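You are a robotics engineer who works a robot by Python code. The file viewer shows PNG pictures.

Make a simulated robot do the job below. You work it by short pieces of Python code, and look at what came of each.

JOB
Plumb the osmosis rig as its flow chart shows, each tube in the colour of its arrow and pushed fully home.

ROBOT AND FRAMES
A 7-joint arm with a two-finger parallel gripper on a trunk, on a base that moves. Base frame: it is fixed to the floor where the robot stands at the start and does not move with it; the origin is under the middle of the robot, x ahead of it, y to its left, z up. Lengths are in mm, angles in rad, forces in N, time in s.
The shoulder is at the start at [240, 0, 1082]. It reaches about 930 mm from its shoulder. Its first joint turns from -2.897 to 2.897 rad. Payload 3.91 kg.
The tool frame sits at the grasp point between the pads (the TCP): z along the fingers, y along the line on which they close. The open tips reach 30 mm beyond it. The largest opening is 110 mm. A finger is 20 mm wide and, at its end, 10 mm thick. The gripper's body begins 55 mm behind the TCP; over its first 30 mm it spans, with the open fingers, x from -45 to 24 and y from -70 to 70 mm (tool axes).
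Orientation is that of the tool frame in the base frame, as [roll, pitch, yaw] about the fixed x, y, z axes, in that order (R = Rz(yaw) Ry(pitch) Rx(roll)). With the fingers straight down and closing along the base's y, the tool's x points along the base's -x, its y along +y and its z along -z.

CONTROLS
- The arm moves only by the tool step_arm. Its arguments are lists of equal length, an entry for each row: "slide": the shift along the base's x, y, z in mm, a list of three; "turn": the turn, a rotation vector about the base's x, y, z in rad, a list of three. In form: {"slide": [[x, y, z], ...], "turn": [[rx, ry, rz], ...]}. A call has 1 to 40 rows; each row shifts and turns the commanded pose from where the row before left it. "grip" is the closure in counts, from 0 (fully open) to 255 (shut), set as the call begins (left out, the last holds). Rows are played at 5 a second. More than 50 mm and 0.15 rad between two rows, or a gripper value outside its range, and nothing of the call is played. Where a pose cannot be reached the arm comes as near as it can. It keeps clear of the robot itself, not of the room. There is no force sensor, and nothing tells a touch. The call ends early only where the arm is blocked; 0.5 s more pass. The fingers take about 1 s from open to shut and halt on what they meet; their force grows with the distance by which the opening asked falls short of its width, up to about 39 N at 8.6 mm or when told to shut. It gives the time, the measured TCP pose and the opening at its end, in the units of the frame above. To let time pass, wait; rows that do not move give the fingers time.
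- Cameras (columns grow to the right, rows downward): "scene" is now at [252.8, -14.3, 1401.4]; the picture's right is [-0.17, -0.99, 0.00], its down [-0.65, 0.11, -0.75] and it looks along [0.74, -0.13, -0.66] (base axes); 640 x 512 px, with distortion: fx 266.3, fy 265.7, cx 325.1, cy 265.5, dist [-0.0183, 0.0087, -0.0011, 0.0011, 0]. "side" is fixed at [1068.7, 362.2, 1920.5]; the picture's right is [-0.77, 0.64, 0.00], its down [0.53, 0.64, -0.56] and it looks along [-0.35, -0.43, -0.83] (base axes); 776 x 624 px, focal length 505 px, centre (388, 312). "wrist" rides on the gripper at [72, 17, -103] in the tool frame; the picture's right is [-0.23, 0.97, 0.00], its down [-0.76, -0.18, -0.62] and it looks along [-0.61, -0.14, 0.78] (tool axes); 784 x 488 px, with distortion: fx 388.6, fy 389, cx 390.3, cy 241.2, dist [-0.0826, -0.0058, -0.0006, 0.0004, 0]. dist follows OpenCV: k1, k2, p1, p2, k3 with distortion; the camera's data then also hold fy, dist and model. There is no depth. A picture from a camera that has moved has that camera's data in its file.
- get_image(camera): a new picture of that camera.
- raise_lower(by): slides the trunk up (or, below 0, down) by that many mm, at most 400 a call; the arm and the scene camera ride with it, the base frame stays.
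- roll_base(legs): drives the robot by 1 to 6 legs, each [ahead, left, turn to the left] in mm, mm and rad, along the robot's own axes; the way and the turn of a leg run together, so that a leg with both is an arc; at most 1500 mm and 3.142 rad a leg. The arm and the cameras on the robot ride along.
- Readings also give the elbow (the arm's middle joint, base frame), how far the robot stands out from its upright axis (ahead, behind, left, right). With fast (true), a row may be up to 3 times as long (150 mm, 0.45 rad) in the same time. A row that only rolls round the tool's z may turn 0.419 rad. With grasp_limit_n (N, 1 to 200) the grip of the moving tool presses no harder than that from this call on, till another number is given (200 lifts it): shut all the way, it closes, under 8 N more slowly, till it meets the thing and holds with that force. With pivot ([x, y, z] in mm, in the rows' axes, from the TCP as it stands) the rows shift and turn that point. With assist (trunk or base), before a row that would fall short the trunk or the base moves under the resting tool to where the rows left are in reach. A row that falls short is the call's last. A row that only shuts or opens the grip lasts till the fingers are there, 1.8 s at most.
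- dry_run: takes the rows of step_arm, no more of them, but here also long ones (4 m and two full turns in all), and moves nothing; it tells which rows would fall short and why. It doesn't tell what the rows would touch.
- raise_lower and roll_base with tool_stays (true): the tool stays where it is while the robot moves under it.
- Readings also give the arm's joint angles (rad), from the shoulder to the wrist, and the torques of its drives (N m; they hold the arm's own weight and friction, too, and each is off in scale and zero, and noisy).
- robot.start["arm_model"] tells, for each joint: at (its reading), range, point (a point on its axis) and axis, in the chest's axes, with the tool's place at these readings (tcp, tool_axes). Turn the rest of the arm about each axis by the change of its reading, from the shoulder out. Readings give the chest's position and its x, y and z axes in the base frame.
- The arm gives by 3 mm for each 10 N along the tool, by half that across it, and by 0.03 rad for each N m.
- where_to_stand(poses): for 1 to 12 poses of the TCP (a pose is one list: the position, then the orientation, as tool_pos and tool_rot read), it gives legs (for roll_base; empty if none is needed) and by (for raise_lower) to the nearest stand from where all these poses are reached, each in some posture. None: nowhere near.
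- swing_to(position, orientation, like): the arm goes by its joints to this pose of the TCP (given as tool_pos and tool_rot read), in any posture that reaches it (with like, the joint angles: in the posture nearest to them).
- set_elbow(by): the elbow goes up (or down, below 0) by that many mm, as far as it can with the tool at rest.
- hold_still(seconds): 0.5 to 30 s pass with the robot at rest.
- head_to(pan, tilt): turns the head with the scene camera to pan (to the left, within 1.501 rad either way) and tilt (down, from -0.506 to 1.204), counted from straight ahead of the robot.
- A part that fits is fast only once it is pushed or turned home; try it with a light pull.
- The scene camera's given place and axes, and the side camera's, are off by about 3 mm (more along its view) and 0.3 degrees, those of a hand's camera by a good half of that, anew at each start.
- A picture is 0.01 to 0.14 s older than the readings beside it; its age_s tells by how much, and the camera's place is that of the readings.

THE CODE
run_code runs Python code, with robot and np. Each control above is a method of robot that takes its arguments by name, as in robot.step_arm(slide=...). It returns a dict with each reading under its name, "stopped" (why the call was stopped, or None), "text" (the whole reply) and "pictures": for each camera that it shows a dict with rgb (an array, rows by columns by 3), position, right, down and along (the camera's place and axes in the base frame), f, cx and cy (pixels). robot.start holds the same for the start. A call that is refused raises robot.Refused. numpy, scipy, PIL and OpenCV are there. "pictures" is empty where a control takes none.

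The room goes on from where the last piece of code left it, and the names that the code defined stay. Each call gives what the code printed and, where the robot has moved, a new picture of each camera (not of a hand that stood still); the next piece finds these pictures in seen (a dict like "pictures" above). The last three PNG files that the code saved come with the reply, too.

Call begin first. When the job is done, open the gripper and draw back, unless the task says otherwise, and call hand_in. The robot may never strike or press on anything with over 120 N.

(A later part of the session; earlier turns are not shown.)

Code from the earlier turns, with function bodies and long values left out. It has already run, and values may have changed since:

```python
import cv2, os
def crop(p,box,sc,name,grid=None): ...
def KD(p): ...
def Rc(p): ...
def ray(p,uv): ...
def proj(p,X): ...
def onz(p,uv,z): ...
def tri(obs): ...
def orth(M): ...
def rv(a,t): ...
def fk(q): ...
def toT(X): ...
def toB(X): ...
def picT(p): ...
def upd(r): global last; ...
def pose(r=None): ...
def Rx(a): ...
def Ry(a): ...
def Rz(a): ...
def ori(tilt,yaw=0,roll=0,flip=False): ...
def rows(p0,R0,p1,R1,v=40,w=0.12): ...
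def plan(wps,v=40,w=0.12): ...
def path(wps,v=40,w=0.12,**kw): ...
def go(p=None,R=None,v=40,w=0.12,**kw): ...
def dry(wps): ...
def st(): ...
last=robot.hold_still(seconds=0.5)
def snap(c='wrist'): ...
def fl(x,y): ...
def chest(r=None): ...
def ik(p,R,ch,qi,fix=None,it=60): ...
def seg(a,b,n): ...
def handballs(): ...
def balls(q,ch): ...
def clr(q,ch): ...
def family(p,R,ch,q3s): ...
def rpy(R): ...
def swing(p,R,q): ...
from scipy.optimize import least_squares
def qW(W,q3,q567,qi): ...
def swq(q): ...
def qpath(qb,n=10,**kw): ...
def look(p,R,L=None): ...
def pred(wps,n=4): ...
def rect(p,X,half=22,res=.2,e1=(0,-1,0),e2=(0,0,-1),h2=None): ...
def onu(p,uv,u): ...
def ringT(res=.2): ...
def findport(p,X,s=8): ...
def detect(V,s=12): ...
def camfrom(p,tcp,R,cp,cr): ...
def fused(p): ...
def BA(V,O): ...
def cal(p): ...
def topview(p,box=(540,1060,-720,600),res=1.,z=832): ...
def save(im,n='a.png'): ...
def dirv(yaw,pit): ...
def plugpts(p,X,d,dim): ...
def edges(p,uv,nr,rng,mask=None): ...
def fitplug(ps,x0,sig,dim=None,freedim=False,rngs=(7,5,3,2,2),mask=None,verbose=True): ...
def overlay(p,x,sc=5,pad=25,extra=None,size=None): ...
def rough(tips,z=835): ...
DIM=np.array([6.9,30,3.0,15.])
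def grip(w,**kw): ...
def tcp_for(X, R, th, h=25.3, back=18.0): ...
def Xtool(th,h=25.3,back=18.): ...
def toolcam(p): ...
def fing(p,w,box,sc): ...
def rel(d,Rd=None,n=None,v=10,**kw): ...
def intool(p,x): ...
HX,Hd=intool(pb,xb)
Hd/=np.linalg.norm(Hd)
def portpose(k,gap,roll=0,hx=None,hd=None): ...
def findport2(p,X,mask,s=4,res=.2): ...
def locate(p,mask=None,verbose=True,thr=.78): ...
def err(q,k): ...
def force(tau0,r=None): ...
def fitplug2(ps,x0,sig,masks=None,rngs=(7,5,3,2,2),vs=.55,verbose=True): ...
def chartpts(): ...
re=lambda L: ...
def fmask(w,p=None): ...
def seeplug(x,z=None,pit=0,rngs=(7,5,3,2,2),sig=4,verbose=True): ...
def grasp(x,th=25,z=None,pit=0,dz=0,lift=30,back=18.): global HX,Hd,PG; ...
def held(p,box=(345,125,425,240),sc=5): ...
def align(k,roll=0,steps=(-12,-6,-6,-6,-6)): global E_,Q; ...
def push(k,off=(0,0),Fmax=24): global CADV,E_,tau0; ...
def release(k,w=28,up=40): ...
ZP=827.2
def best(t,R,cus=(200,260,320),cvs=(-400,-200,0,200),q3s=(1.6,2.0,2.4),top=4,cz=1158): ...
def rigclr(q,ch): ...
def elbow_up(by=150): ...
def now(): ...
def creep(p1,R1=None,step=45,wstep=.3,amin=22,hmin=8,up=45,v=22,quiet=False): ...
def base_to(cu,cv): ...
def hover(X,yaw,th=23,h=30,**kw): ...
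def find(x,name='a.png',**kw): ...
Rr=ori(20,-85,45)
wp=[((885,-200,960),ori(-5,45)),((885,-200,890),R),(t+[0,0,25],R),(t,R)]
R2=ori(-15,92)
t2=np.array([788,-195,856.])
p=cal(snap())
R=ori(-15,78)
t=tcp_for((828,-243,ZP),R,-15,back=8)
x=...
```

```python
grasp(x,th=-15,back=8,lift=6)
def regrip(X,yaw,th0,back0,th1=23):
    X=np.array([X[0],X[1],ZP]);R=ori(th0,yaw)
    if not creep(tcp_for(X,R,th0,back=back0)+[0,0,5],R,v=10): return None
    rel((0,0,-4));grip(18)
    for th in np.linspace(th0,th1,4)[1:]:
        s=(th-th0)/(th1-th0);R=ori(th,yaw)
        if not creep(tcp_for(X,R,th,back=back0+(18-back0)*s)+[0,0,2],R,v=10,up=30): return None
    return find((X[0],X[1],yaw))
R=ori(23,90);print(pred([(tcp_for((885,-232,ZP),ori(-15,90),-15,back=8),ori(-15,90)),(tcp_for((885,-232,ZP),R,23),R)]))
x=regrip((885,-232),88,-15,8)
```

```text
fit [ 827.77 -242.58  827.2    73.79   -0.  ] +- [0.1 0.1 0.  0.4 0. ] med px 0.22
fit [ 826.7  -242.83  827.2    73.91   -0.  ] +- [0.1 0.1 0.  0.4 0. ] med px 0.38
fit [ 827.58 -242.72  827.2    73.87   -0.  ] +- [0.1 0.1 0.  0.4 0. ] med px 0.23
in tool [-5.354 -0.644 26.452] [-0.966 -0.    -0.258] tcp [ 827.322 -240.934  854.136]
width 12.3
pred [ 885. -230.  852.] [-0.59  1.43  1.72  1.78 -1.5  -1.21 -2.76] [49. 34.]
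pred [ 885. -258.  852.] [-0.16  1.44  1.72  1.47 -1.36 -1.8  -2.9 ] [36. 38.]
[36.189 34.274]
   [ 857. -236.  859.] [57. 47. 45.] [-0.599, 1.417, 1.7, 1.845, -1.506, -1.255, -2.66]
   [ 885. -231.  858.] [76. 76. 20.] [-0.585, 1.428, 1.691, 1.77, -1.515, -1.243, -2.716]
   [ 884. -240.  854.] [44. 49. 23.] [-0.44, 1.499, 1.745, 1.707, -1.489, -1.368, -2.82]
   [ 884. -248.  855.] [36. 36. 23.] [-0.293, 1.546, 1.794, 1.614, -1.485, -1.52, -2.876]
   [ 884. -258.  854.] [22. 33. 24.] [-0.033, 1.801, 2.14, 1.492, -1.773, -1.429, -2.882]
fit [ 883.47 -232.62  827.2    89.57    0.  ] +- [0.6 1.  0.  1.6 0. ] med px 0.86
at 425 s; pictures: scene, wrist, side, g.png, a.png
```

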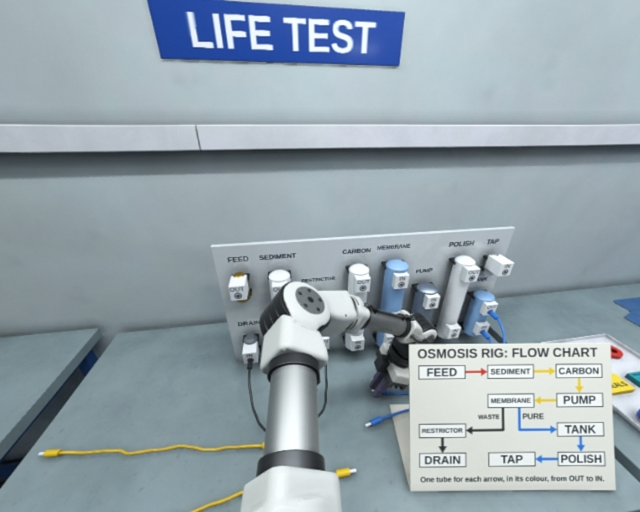

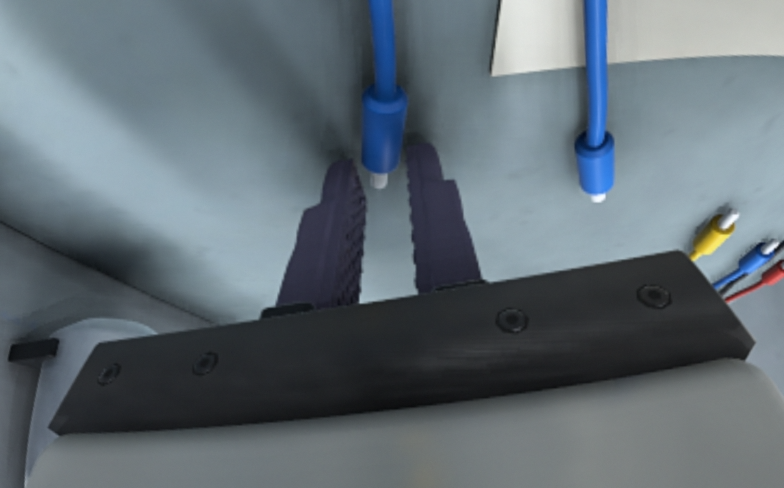

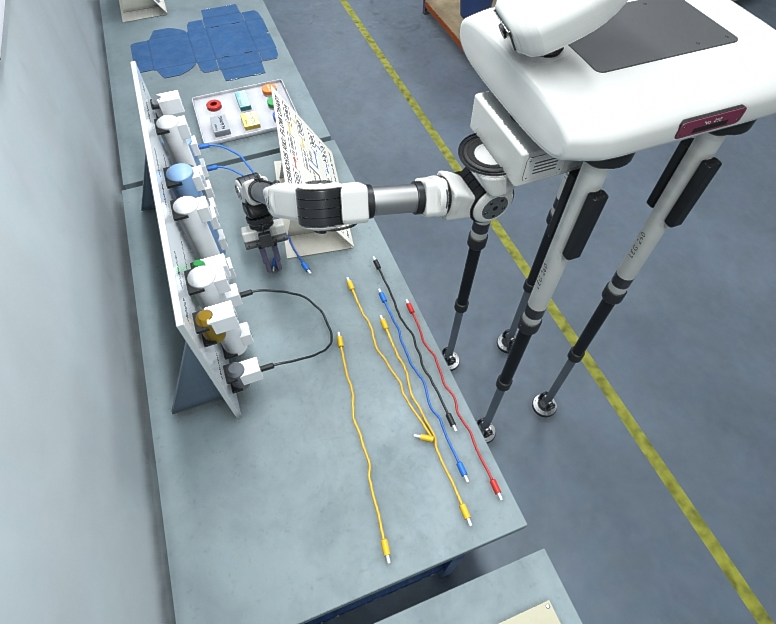

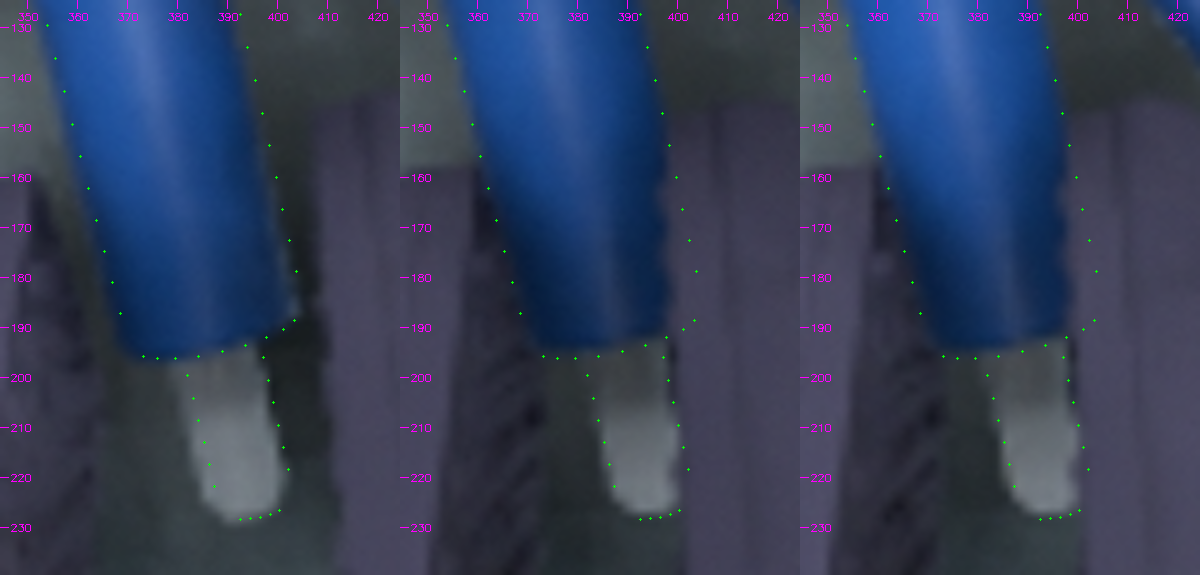

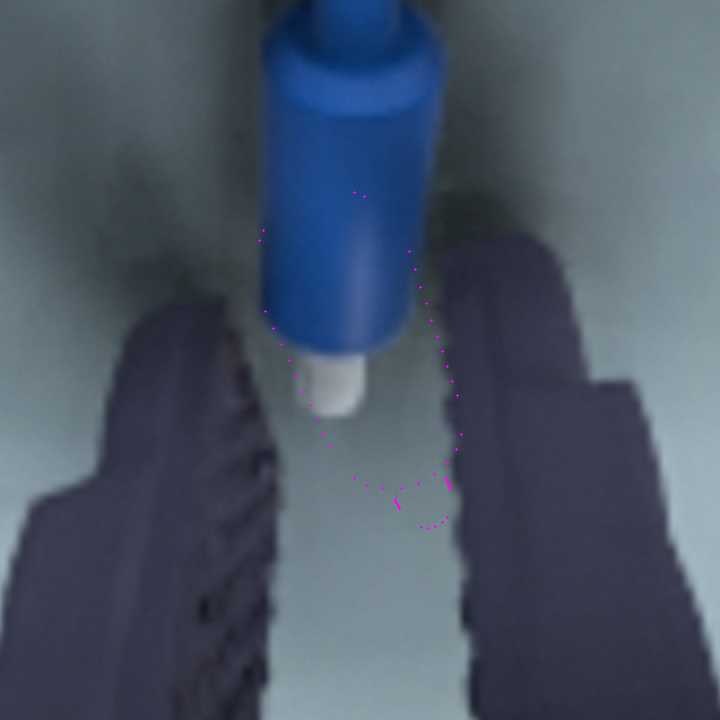

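```python
p=cal(snap());a=onz(p,(379,180),ZP);b=onz(p,(385,101),ZP);print(a,b,np.degrees(np.arctan2(*(a-b)[[1,0]])))
d=(a-b)/np.linalg.norm(a-b);X=a-14*d
x=find((X[0],X[1],np.degrees(np.arctan2(d[1],d[0]))))
ch=chest();q=np.array(last['joint angles'])
for yaw in(x[3],88,95):
  R=ori(22,yaw);t=tcp_for(x[:3],R,22)
  for q3 in(1.4,1.6,1.8,2.14,2.4,2.5):
    qq=q.copy();qq[2]=q3;qq=ik(t,R,ch,qq,2)
    if qq is not None: print(round(yaw),qq.round(2),np.round(clr(qq,ch)),round(rigclr(qq,ch)))
```

```text
[ 887.621 -243.114  827.2  ] [ 875.478 -279.931  827.2  ] 71.74702643029245
fit [ 883.95 -254.89  827.2    71.39   -0.  ] +- [0.1 0.2 0.  0.3 0. ] med px 0.31
71 [-0.16  1.32  1.6   1.57 -1.14 -1.88 -2.63] [6. 6.] 36
71 [-0.14  1.52  1.8   1.57 -1.36 -1.69 -2.7 ] [6. 6.] 36
71 [-0.01  1.82  2.14  1.57 -1.68 -1.37 -2.72] [0. 6.] 36
71 [ 0.13  1.98  2.4   1.57 -1.91 -1.16 -2.67] [-1.  6.] 36
71 [ 0.19  2.03  2.5   1.57 -2.   -1.09 -2.64] [-2.  6.] 36
88 [-0.12  1.35  1.6   1.45 -1.25 -1.89 -2.86] [31. 25.] 25
88 [-0.1   1.52  1.8   1.45 -1.46 -1.71 -2.9 ] [24. 25.] 25
88 [ 0.01  1.79  2.14  1.45 -1.79 -1.42 -2.89] [16. 25.] 25
88 [ 0.14  1.94  2.4   1.45 -2.03 -1.24 -2.82] [15. 25.] 25
88 [ 0.2   1.98  2.5   1.45 -2.12 -1.18 -2.78] [16. 25.] 25
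95 [-0.11  1.35  1.6   1.4  -1.29 -1.88 -2.95] [37. 25.] 19
95 [-0.09  1.52  1.8   1.4  -1.5  -1.72 -2.98] [31. 25.] 19
95 [ 0.02  1.78  2.14  1.4  -1.83 -1.44 -2.96] [23. 25.] 19
95 [ 0.14  1.92  2.4   1.4  -2.07 -1.27 -2.89] [22. 25.] 19
95 [ 0.2   1.97  2.5   1.4  -2.16 -1.21 -2.85] [22. 25.] 19
at 426 s; pictures: scene, wrist, side, a.png
```

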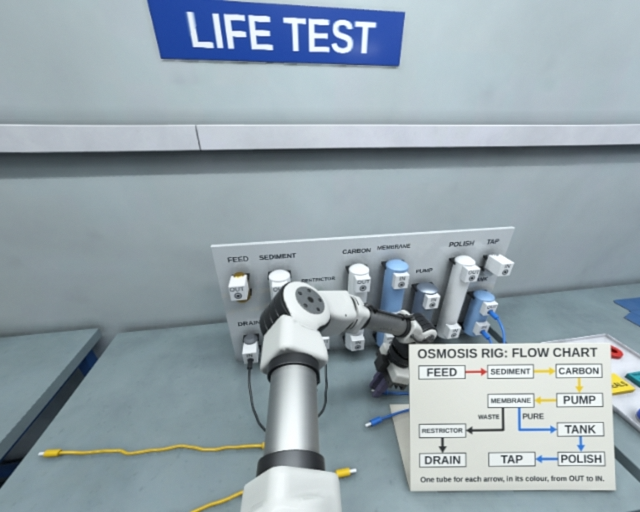

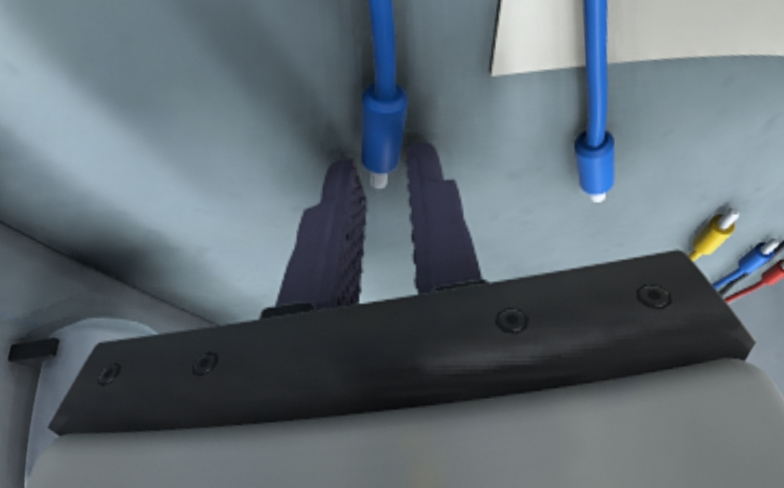

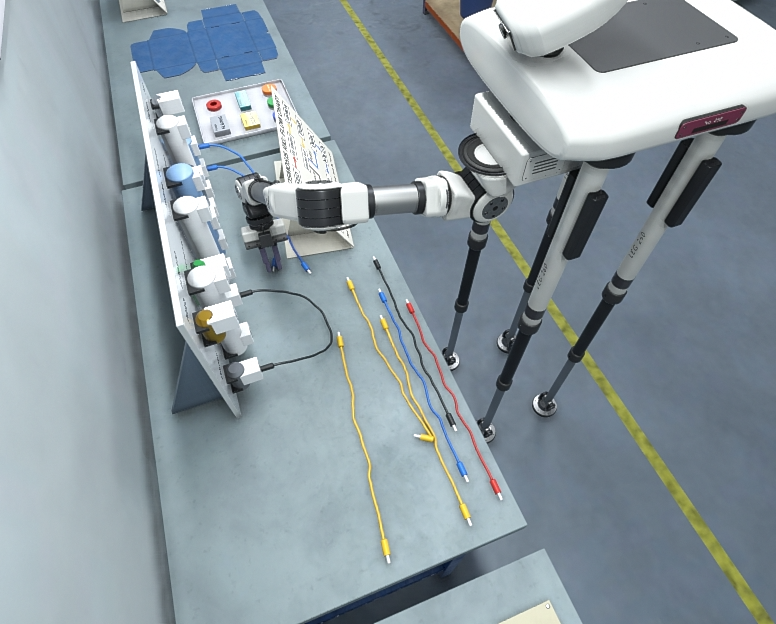

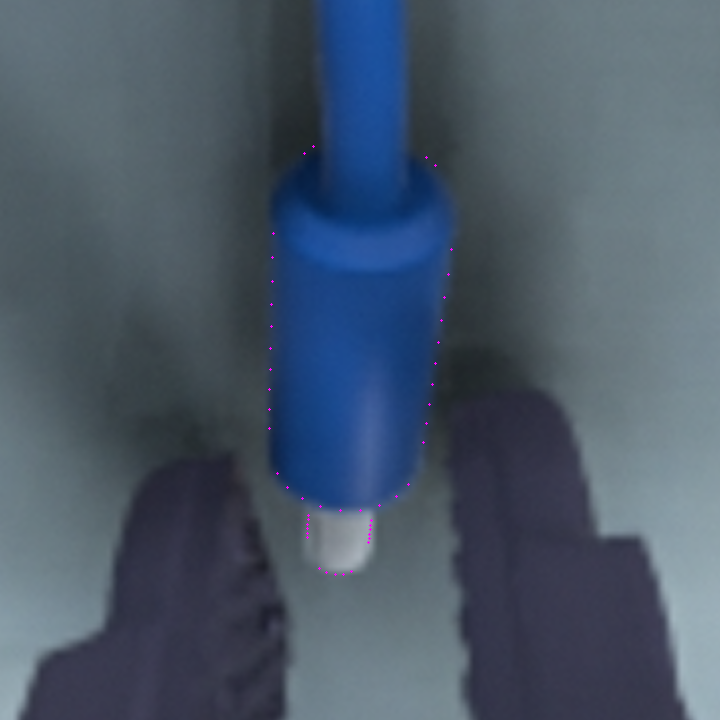

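```python
_pp=plugpts
def plugpts(p,X,d,dim):
    uv,nr,T=_pp(p,X,d,dim);rc,Lc,rs,Ls=dim
    w=p['position']-(X-Lc*d);wa=w@d;wp=w-wa*d;L=np.linalg.norm(wp);e1=wp/L;e2=np.cross(d,e1)
    if wa<0 and L/(-wa)<1.0:
        A=[];B=[]
        for a in(-1.1,-.8,.8,1.1):
            for LL,aa in((A,a),(B,a+.05)): LL.append(X-27.2*d+rc*(-np.cos(aa)*e1+np.sin(aa)*e2))
        u=proj(p,np.array(A+B));t=u[4:]-u[:4];t/=np.linalg.norm(t,axis=1)[:,None];uv[T==4]=u[:4];nr[T==4]=np.c_[t[:,1],-t[:,0]]
    return uv,nr,T
def infit(p,sig=(4,.4,1.5),rngs=(7,5,3,2,2),apply=True):
    global HX,Hd
    q=toolcam(p);mk=fmask(12.);n=np.cross([0,1,0],Hd)
    # the far finger lies behind the collar's rear: only mask the near finger there
    def mod(x):
        d=rv([0,1.,0],np.radians(x[2]))@Hd;piv=HX-16*Hd+x[0]*Hd+x[1]*n;return piv+16*d+[0,x[3],0],d
    x=np.zeros(4);sg=np.r_[sig,.3]
    for rng in rngs:
        uv,nr,T=plugpts(q,*mod(x),DIM);e,ok=edges(q,uv,nr,rng,mk)
        f=lambda x: np.r_[((plugpts(q,*mod(x),DIM)[0]-e)*nr).sum(1)[ok]/.7,x/sg]
        s=least_squares(f,x,loss='soft_l1');x=s.x
    print('infit slide,lift,pitch,y',x.round(2),'n',[int((ok&(T==i)).sum()) for i in range(5)],'med',np.median(np.abs(s.fun[:-4])).round(2))
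    if apply: HX,Hd=mod(x);HX[1]=0
    return x
upd(robot.set_elbow(by=-130));st();print(now())
grip(28)
G=x[:3]-18*dirv(x[3],0);R=ori(22.5,88);X=G+18*dirv(88,0)
if creep(tcp_for(X,R,22.5)+[0,0,2],R,v=6,up=0,amin=15):
    p=cal(snap());rel(tcp_for(X,R,22.5)+[0,0,-.3]-p['t'],R@p['Rt'].T,v=3);p0=cal(snap())
    grip(0);p=cal(snap());print(last['gripper_width'],p['t'])
    HX,Hd=intool(p,np.r_[X,88,0]);HX[1]=0;Hd[1]=0;Hd/=np.linalg.norm(Hd);print(HX,Hd)
    a=held(p);infit(p,(4,.2,.3));print(HX,Hd);save(np.hstack([held(p0),a,held(p)]),'g.png')
```

```text
t 427.4 tcp [ 883.5 -257.9  854.5] z [ 0.012  0.393 -0.919] y [-0.999  0.037  0.002] w 18.2 
 q [-0.171, 1.408, 1.676, 1.492, -1.312, -1.843, -2.871] elbow [ 766.    2. 1089.] chest [ 312.  -22. 1151.]
[35.674 33.697 23.533]
   [ 877. -281.  855.] [25. 20. 31.] [-0.119, 1.401, 1.66, 1.466, -1.311, -1.848, -2.894]
12.3 [ 877.556 -279.147  852.306]
[-13.586   0.     32.88 ] [-0.923  0.     0.385]
infit slide,lift,pitch,y [ 0.94 -0.04 -0.08 -0.22] n [0, 6, 4, 0, 2] med 0.35
[-14.476   0.     33.19 ] [-0.923  0.     0.384]
at 431 s; pictures: scene, wrist, side, g.png
```

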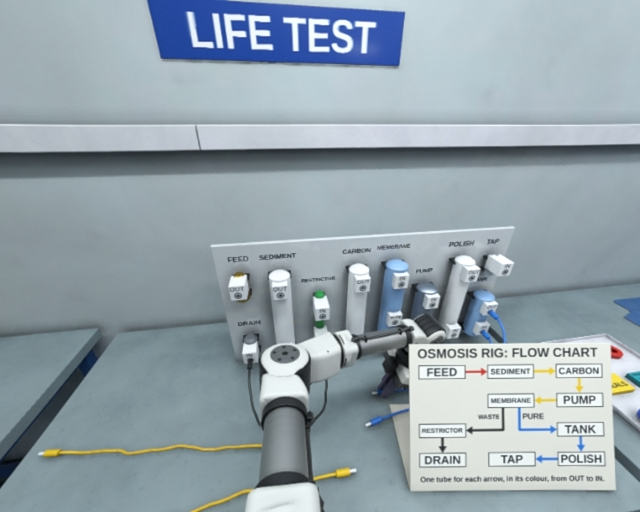

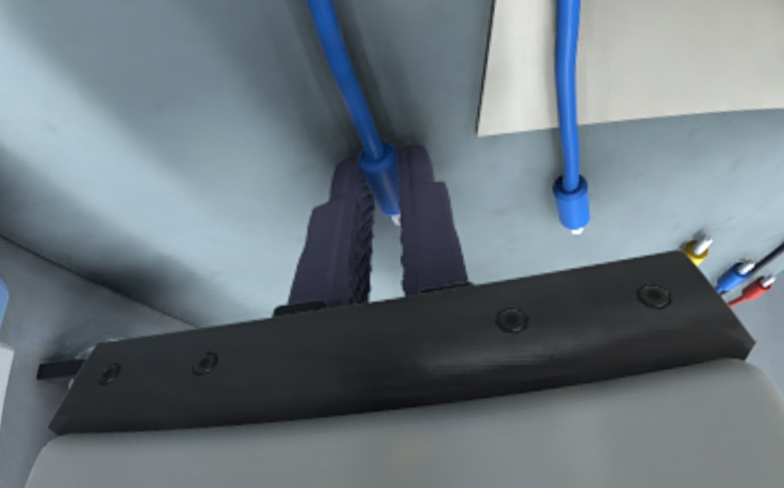

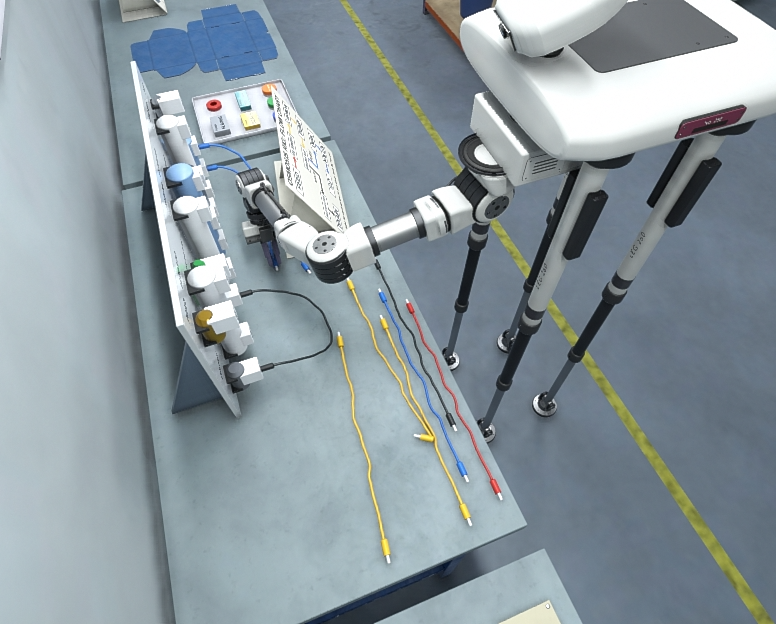

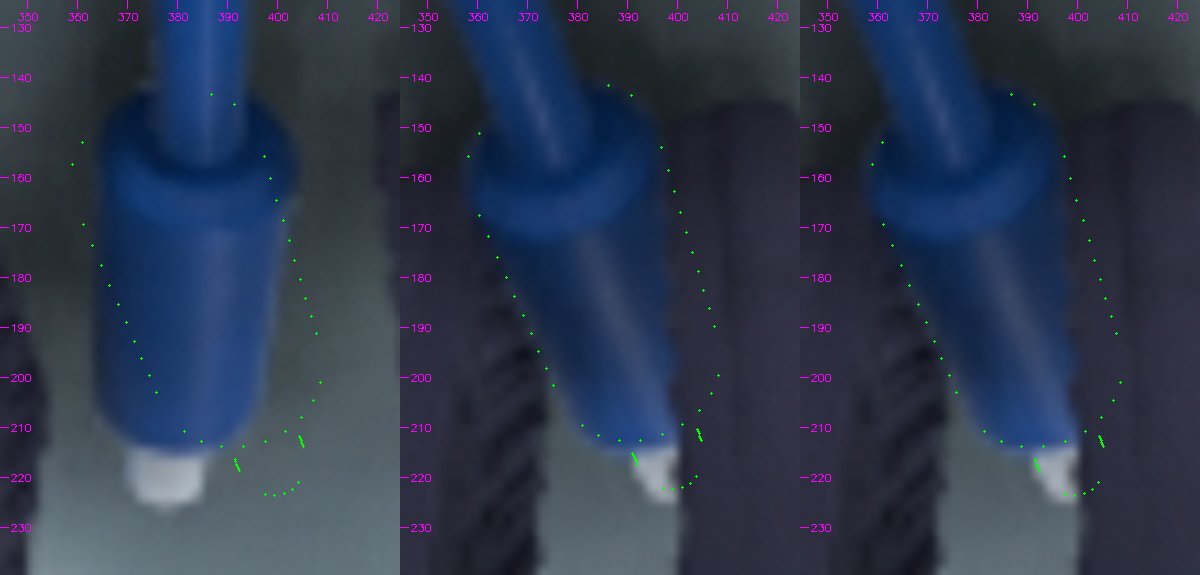

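```python
MFING=np.zeros((488,784),np.uint8)
cv2.fillPoly(MFING,[np.array([(396,147),(410,142),(427,144),(435,178),(448,180),(470,283),(402,298),(400,230),(399,212),(397,190)],np.int32)],1)
_fm=fmask
def fmask(w,p=None): return MFING if w<13.5 else _fm(w,p)
infit(p,(4,.2,.3),rngs=(3,2,2));print(HX,Hd);save(held(p),'g.png')
ok=creep((890,-275,900),ori(20,88),v=12,up=0,amin=15) and creep((895,-275,1000),ori(15,80),v=15,up=0,amin=15) and creep((895,-290,1110),ori(15,60),v=15)
p=cal(snap());st()
```

```text
infit slide,lift,pitch,y [ 0.04 -0.09 -0.35 -0.27] n [7, 6, 5, 2, 3] med 0.36
[-14.584   0.     33.033] [-0.926  0.     0.379]
   [ 884. -277.  877.] [25. 31. 24.] [-0.136, 1.445, 1.653, 1.47, -1.363, -1.836, -2.876]
   [ 889. -275.  899.] [30. 36. 19.] [-0.147, 1.543, 1.681, 1.482, -1.463, -1.798, -2.873]
   [ 892. -275.  932.] [41. 43. 17.] [-0.169, 1.574, 1.67, 1.51, -1.485, -1.775, -2.834]
   [ 893. -274.  968.] [65. 29. 15.] [-0.185, 1.667, 1.662, 1.531, -1.569, -1.758, -2.78]
   [ 895. -275. 1001.] [90. 27. 11.] [-0.204, 1.738, 1.625, 1.538, -1.634, -1.761, -2.717]
   [ 896. -280. 1035.] [115.  23.  12.] [-0.197, 1.775, 1.576, 1.531, -1.644, -1.799, -2.606]
   [ 897. -286. 1073.] [145.  44.  12.] [-0.188, 1.829, 1.536, 1.51, -1.667, -1.827, -2.477]
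   [ 894. -289. 1108.] [173.  71.  33.] [-0.188, 1.878, 1.497, 1.504, -1.688, -1.847, -2.351]
t 439.6 tcp [ 894.1 -289.3 1108.2] z [ 0.132  0.22  -0.966] y [-0.862  0.506 -0.003] w 12.3 
 q [-0.188, 1.878, 1.497, 1.504, -1.688, -1.847, -2.351] elbow [ 755.    4. 1264.] chest [ 311.  -20. 1152.]
at 440 s; pictures: scene, wrist, side, g.png
```

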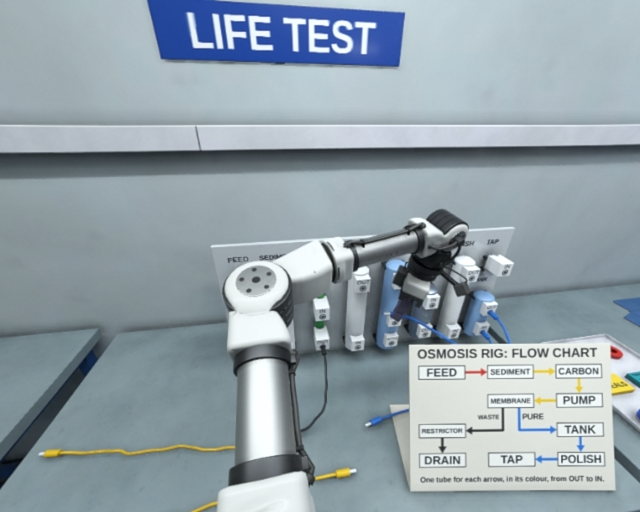

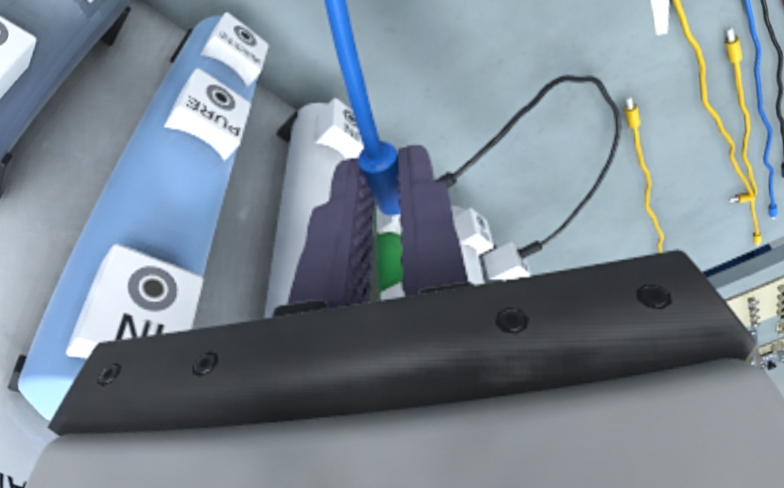

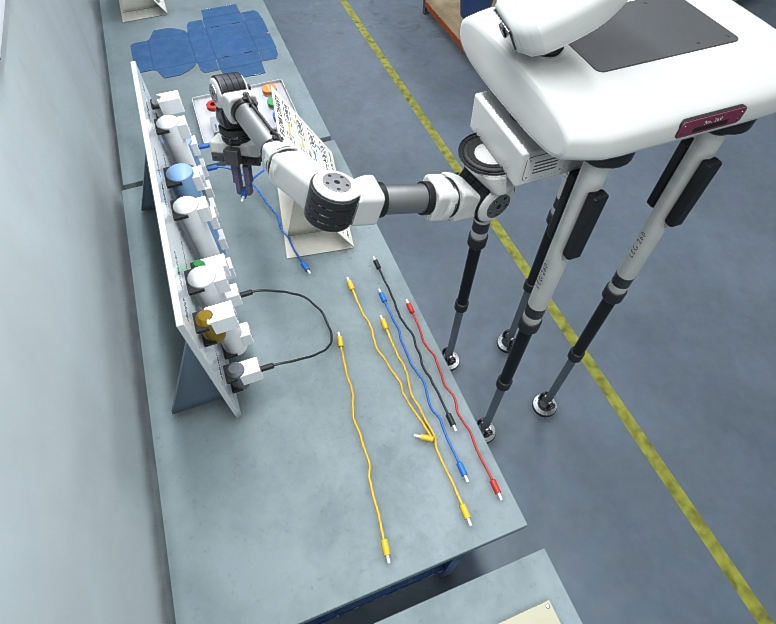

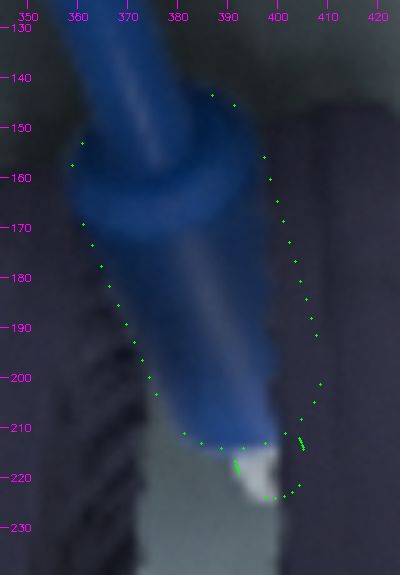

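```python
creep((890,-310,1130),ori(18,30),quiet=True);print(now())
base_to(310,-215);print(now());elbow_up(100)
t,R=portpose('polI',42)
creep((908,-533,1040),ori(20,10)) and creep((916,-533,980),R) and creep(t,R)
upd(robot.hold_still(seconds=.5));p=cal(snap());infit(p,(.5,.3,2),rngs=(3,2,2),apply=False);save(held(p),'g.png')
```

```text
[184.836  90.216 116.229]
t 444.0 tcp [ 886.8 -505.4 1128.3] z [ 0.265  0.15  -0.952] y [-0.495  0.869 -0.001] w 12.3 
 q [-0.19, 1.901, 1.45, 1.574, -1.607, -1.792, -1.901] elbow [ 751. -187. 1269.] chest [ 310. -214. 1151.]
[140.984  94.593 119.053]
   [ 896. -515. 1098.] [163.  66.  43.] [-0.19, 2.019, 1.642, 1.595, -1.707, -1.562, -1.794]
   [ 899. -522. 1071.] [121.  39.  45.] [-0.187, 1.88, 1.578, 1.623, -1.545, -1.6, -1.737]
   [ 909. -532. 1039.] [98. 21. 43.] [-0.173, 1.827, 1.613, 1.621, -1.477, -1.539, -1.632]
   [ 912. -534. 1010.] [80. 18. 46.] [-0.187, 1.782, 1.642, 1.655, -1.403, -1.478, -1.58]
   [ 918. -533.  978.] [59. 20. 44.] [-0.197, 1.759, 1.693, 1.67, -1.354, -1.403, -1.522]
   [ 915. -533.  953.] [41. 10. 46.] [-0.147, 1.892, 1.906, 1.676, -1.459, -1.197, -1.581]
   [ 915. -532.  926.] [28. 18. 47.] [-0.024, 2.051, 2.18, 1.676, -1.604, -0.953, -1.621]
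infit slide,lift,pitch,y [-0.4   0.02 -1.2  -0.1 ] n [6, 6, 5, 2, 4] med 0.33
at 454 s; pictures: scene, wrist, side, g.png
```

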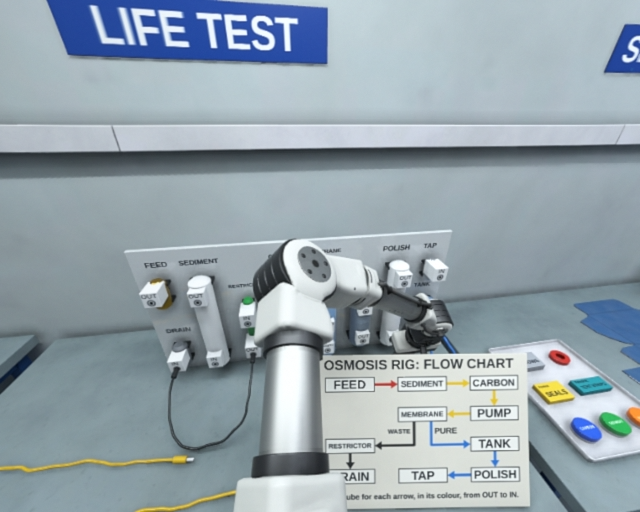

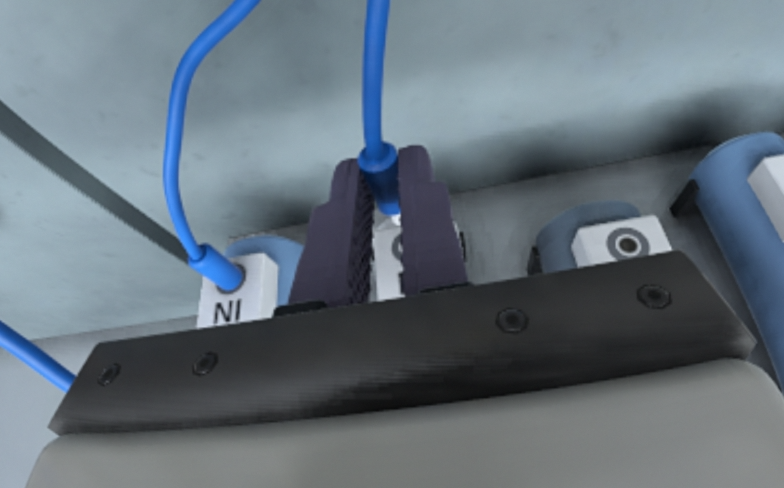

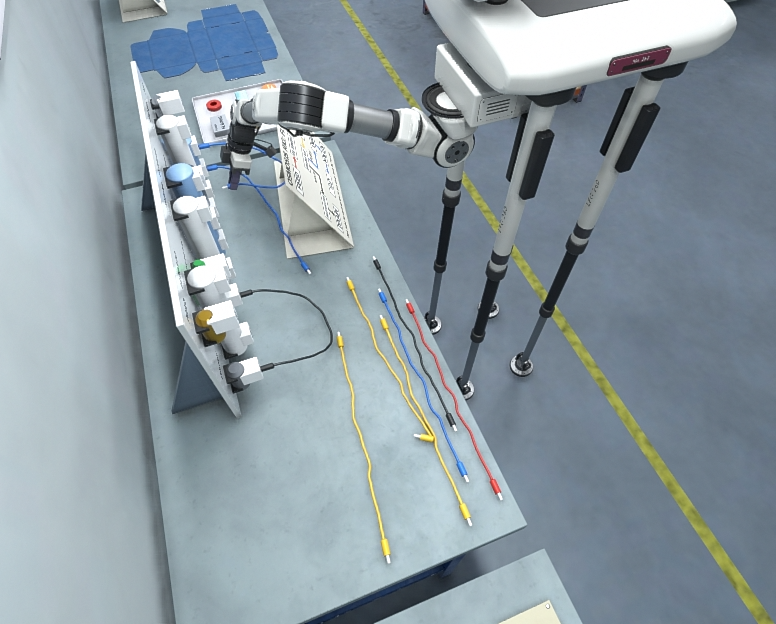

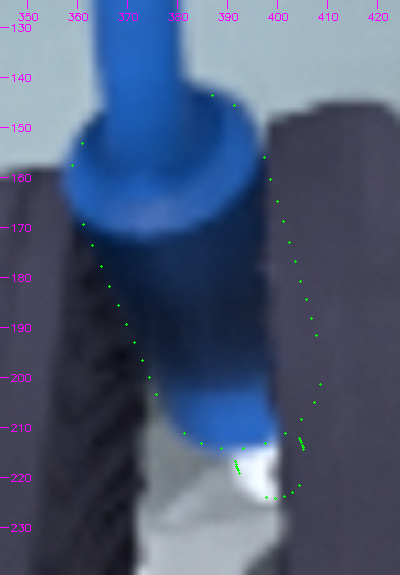

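```python
align('polI');print(now())
if push('polI'): release('polI')
print(now())
```

```text
e [-12.13  -0.63  -1.28] [0.08 0.06]
 loc [('polI', np.float64(0.86), np.float64(0.3), [0.3, 0.5]), ('pumO', np.float64(0.95), np.float64(1.0), [0.8, 0.2])] corr [ 0.5 -0.4 -0.6  0.6  0.2 -0.6] res 0.9
  e [-5.93  0.18  0.42] [0.05 0.1 ]
[48.512 35.983 26.306]
  cmd 5.0 e [ 4.4 -0.2 -0.9] [ 0.  -0.2] F [ 2.7 -1.2  2.6] w 12.3
  cmd 14.0 e [10.9 -0.3 -1. ] [ 0.2 -0.4] F [ 6.8 -2.6  2.8] w 12.3
  cmd 21.0 e [17.7  0.4 -1.6] [ 0.2 -0.7] F [ 9.7 -4.1  3.8] w 12.3
  cmd 24.0 e [17.7  0.4 -1.7] [ 0.2 -0.7] F [14.8 -4.7  1.6] w 12.3
  cmd 27.0 e [17.3  0.2 -1.7] [ 0.2 -1. ] F [21.5 -7.2  1.4] w 12.3
  cmd 30.0 e [17.1  0.1 -1.7] [ 0.1 -1.4] F [ 28.3 -10.6   0.9] w 12.3
depth 17.06659043930501
  cmd 14.6 e [17.4  0.3 -1.5] [0.1 0.1] F [-4.2  0.2  5.8] w 12.3
  cmd 17.1 e [17.3  0.2 -1.5] [ 0.1 -0.2] F [-1.2 -0.9  7. ] w 12.3
OK
[68.559 36.058 21.092]
at 466 s; pictures: scene, wrist, side, al.png, p.png, r.png
```

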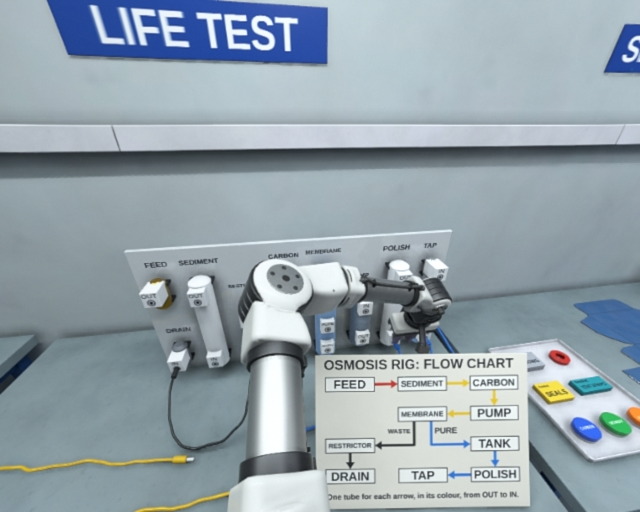

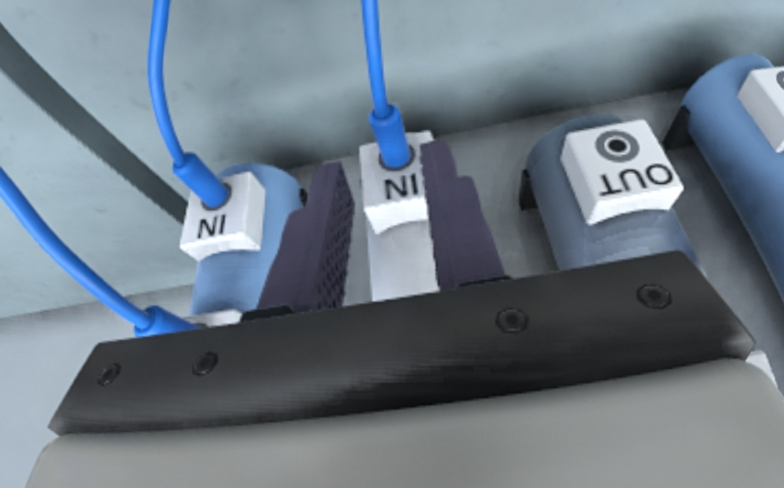

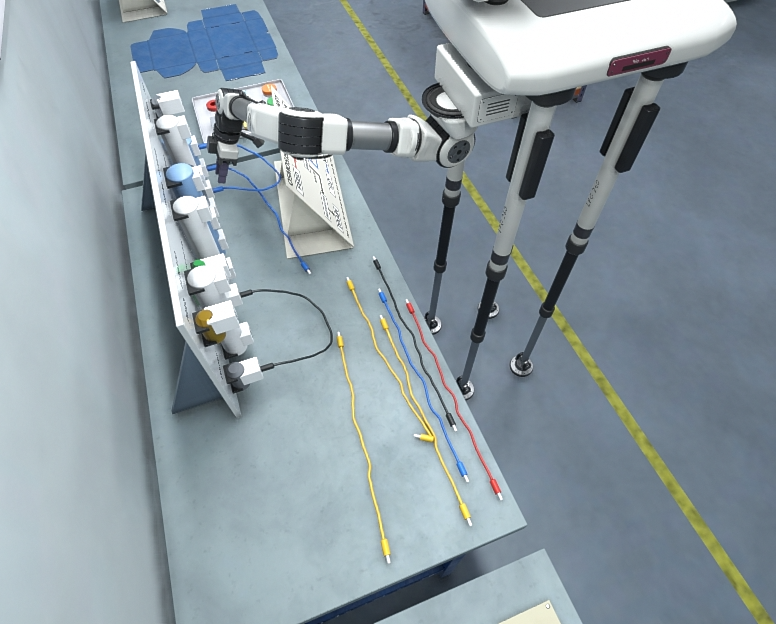

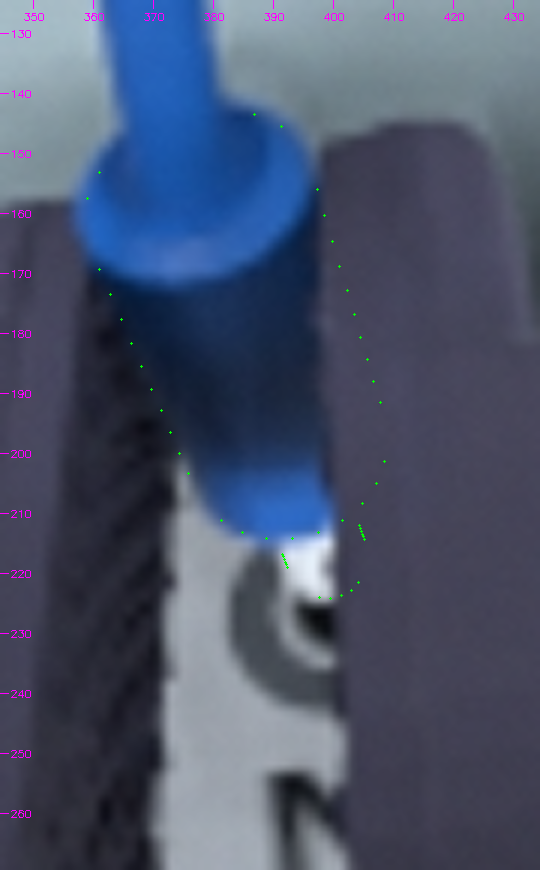

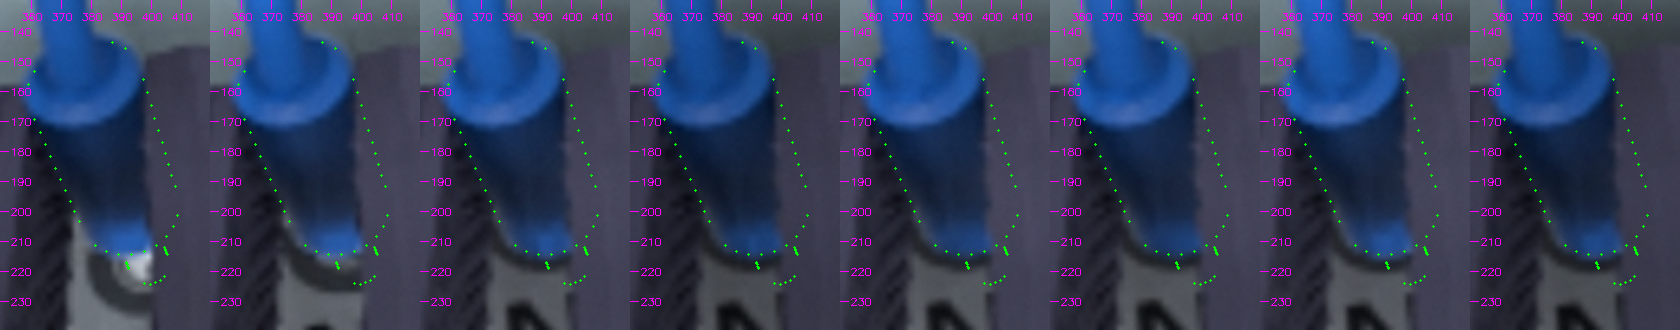

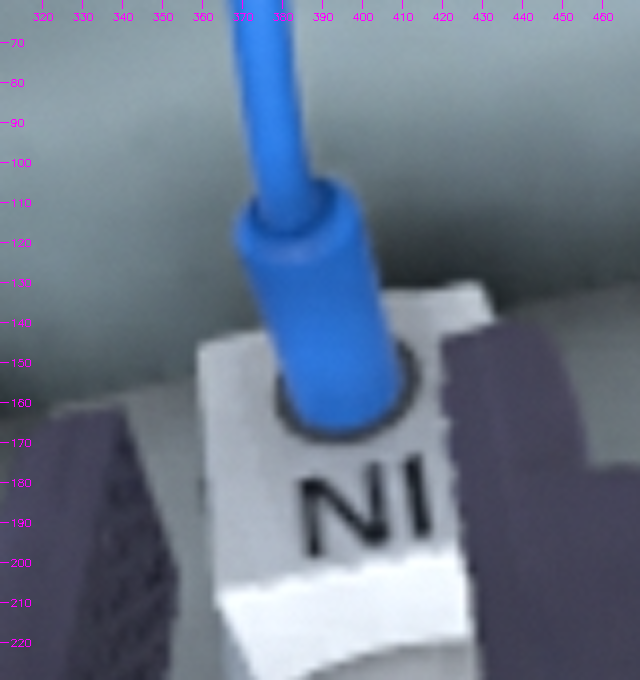

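```python
creep((915,-533,1100),ori(20,0),quiet=True)
path([((890,-520,1220),ori(20,0)),((850,-250,1230),ori(20,-50)),((820,-130,1170),ori(20,-80))],v=35)
base_to(110,-20)
grip(21)
t,R=hover((637,-62),-90)
wp=[((640,0,1000),R),(t+[0,0,30],R),(t,R,15)]
print(dry(wp))
if pred(wp).min()>20: path(wp);x=find((637,-62,-90))
```

```text
t 475.1 tcp [ 622.3   59.9 1170.4] z [ 0.06  -0.339 -0.939] y [ 0.984  0.176 -0.001] w 28.3 
 q [-1.285, 1.637, 1.061, 1.904, -2.044, -1.745, 0.621] elbow [ 339.  308. 1196.] chest [ 110.  -25. 1156.]
every row is in reach
pred [ 640.    0. 1000.] [-1.07  1.02  1.06  2.01 -1.53 -1.94  0.74] [340. 256.]
pred [637. -36. 912.] [-1.04  0.74  1.11  2.04 -1.23 -1.97  0.83] [286. 207.]
pred [637. -36. 882.] [-1.04  0.65  1.11  2.02 -1.13 -1.99  0.91] [279. 203.]
fit [636.53 -65.86 827.2  -90.26  -0.  ] +- [0.1 0.2 0.  0.3 0. ] med px 0.15
at 480 s; pictures: scene, wrist, side, a.png
```

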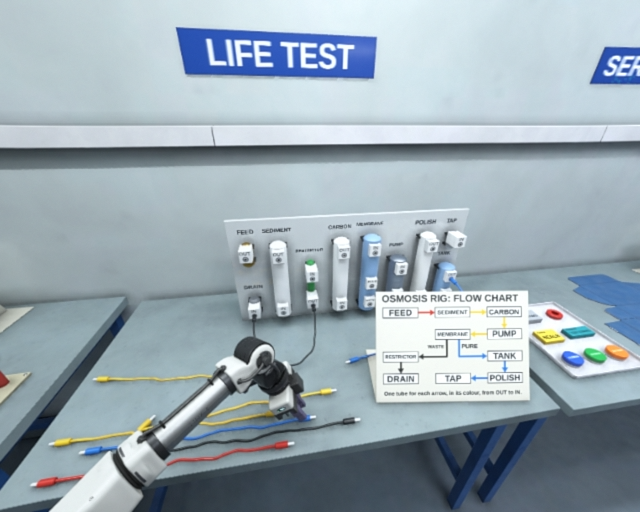

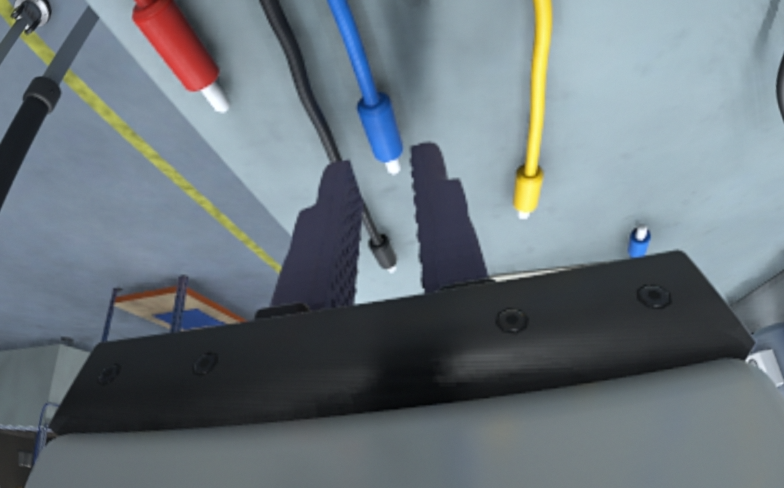

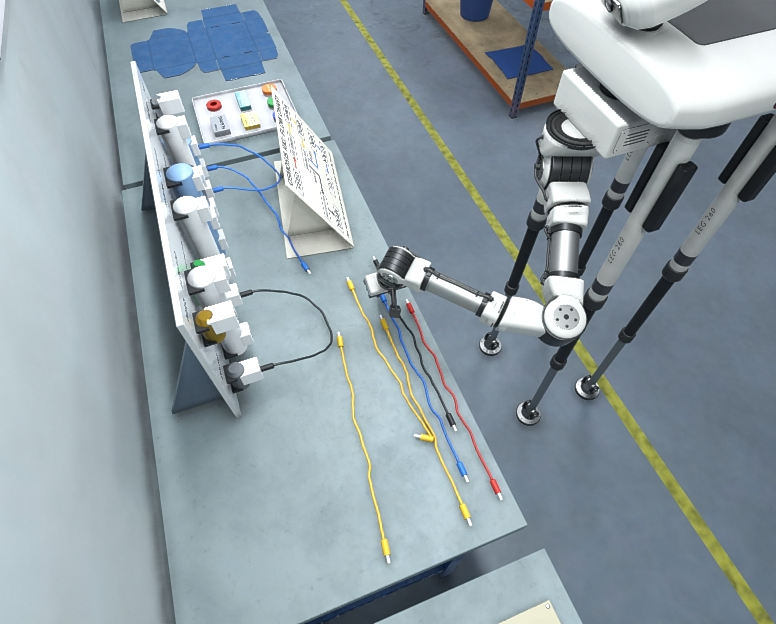

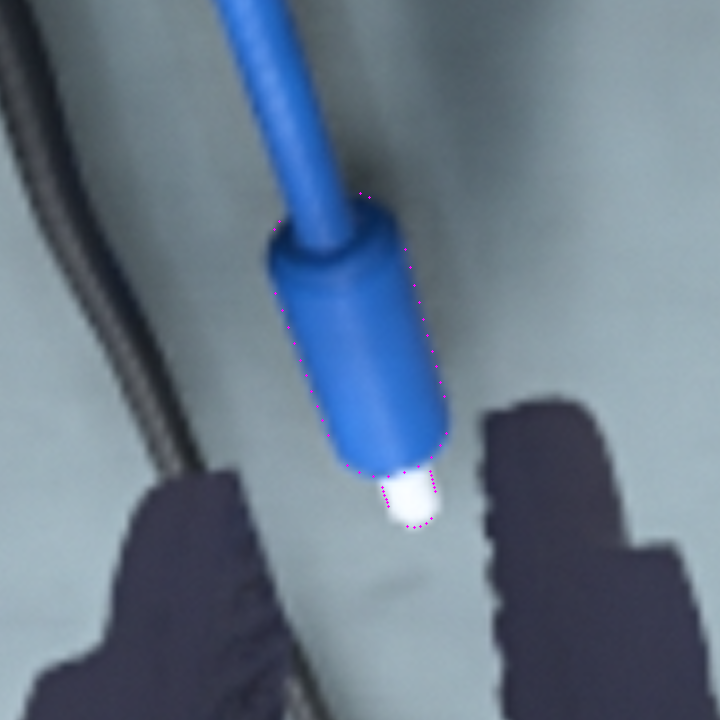

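```python
grasp(x,th=23,dz=-.3,lift=25)
wp=[((640,0,1000),ori(23,-90)),((650,50,1200),ori(23,-88,25)),((680,20,1385),Rr)]
print(dry(wp));path(wp,v=25);upd(robot.hold_still(seconds=1));st()
base_to(310,-210)
go((915,-325,1370),Rr,v=15);upd(robot.hold_still(seconds=2));st()
```

```text
fit [636.53 -65.85 827.2  -90.25  -0.  ] +- [0.1 0.2 0.  0.3 0. ] med px 0.16
fit [637.1  -64.9  827.2  -90.35   0.  ] +- [0.1 0.2 0.  0.3 0. ] med px 0.22
fit [636.68 -66.41 827.2  -90.09   0.  ] +- [0.1 0.2 0.  0.3 0. ] med px 0.1
in tool [-14.794   0.55   34.164] [-0.921  0.006  0.389] tcp [636.314 -39.487 852.921]
width 12.7
every row is in reach
t 489.4 tcp [ 679.5   19.3 1386.8] z [ 0.689 -0.279 -0.669] y [0.707 0.056 0.705] w 12.7 
 q [-1.185, 1.857, 0.74, 1.796, -1.745, -1.503, 0.813] elbow [ 360.  278. 1279.] chest [ 108.  -23. 1156.]
t 491.7 tcp [ 878.2 -166.5 1386.3] z [ 0.69  -0.279 -0.668] y [0.706 0.056 0.706] w 12.7 
 q [-1.185, 1.857, 0.74, 1.796, -1.745, -1.503, 0.813] elbow [ 559.   91. 1282.] chest [ 308. -212. 1156.]
t 496.9 tcp [ 915.5 -324.5 1369.7] z [ 0.693 -0.287 -0.662] y [0.703 0.064 0.709] w 12.7 
 q [-0.82, 1.929, 0.873, 1.775, -1.536, -1.499, 0.525] elbow [ 653.    9. 1302.] chest [ 309. -212. 1156.]
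at 497 s; pictures: scene, wrist, side, g.png
```

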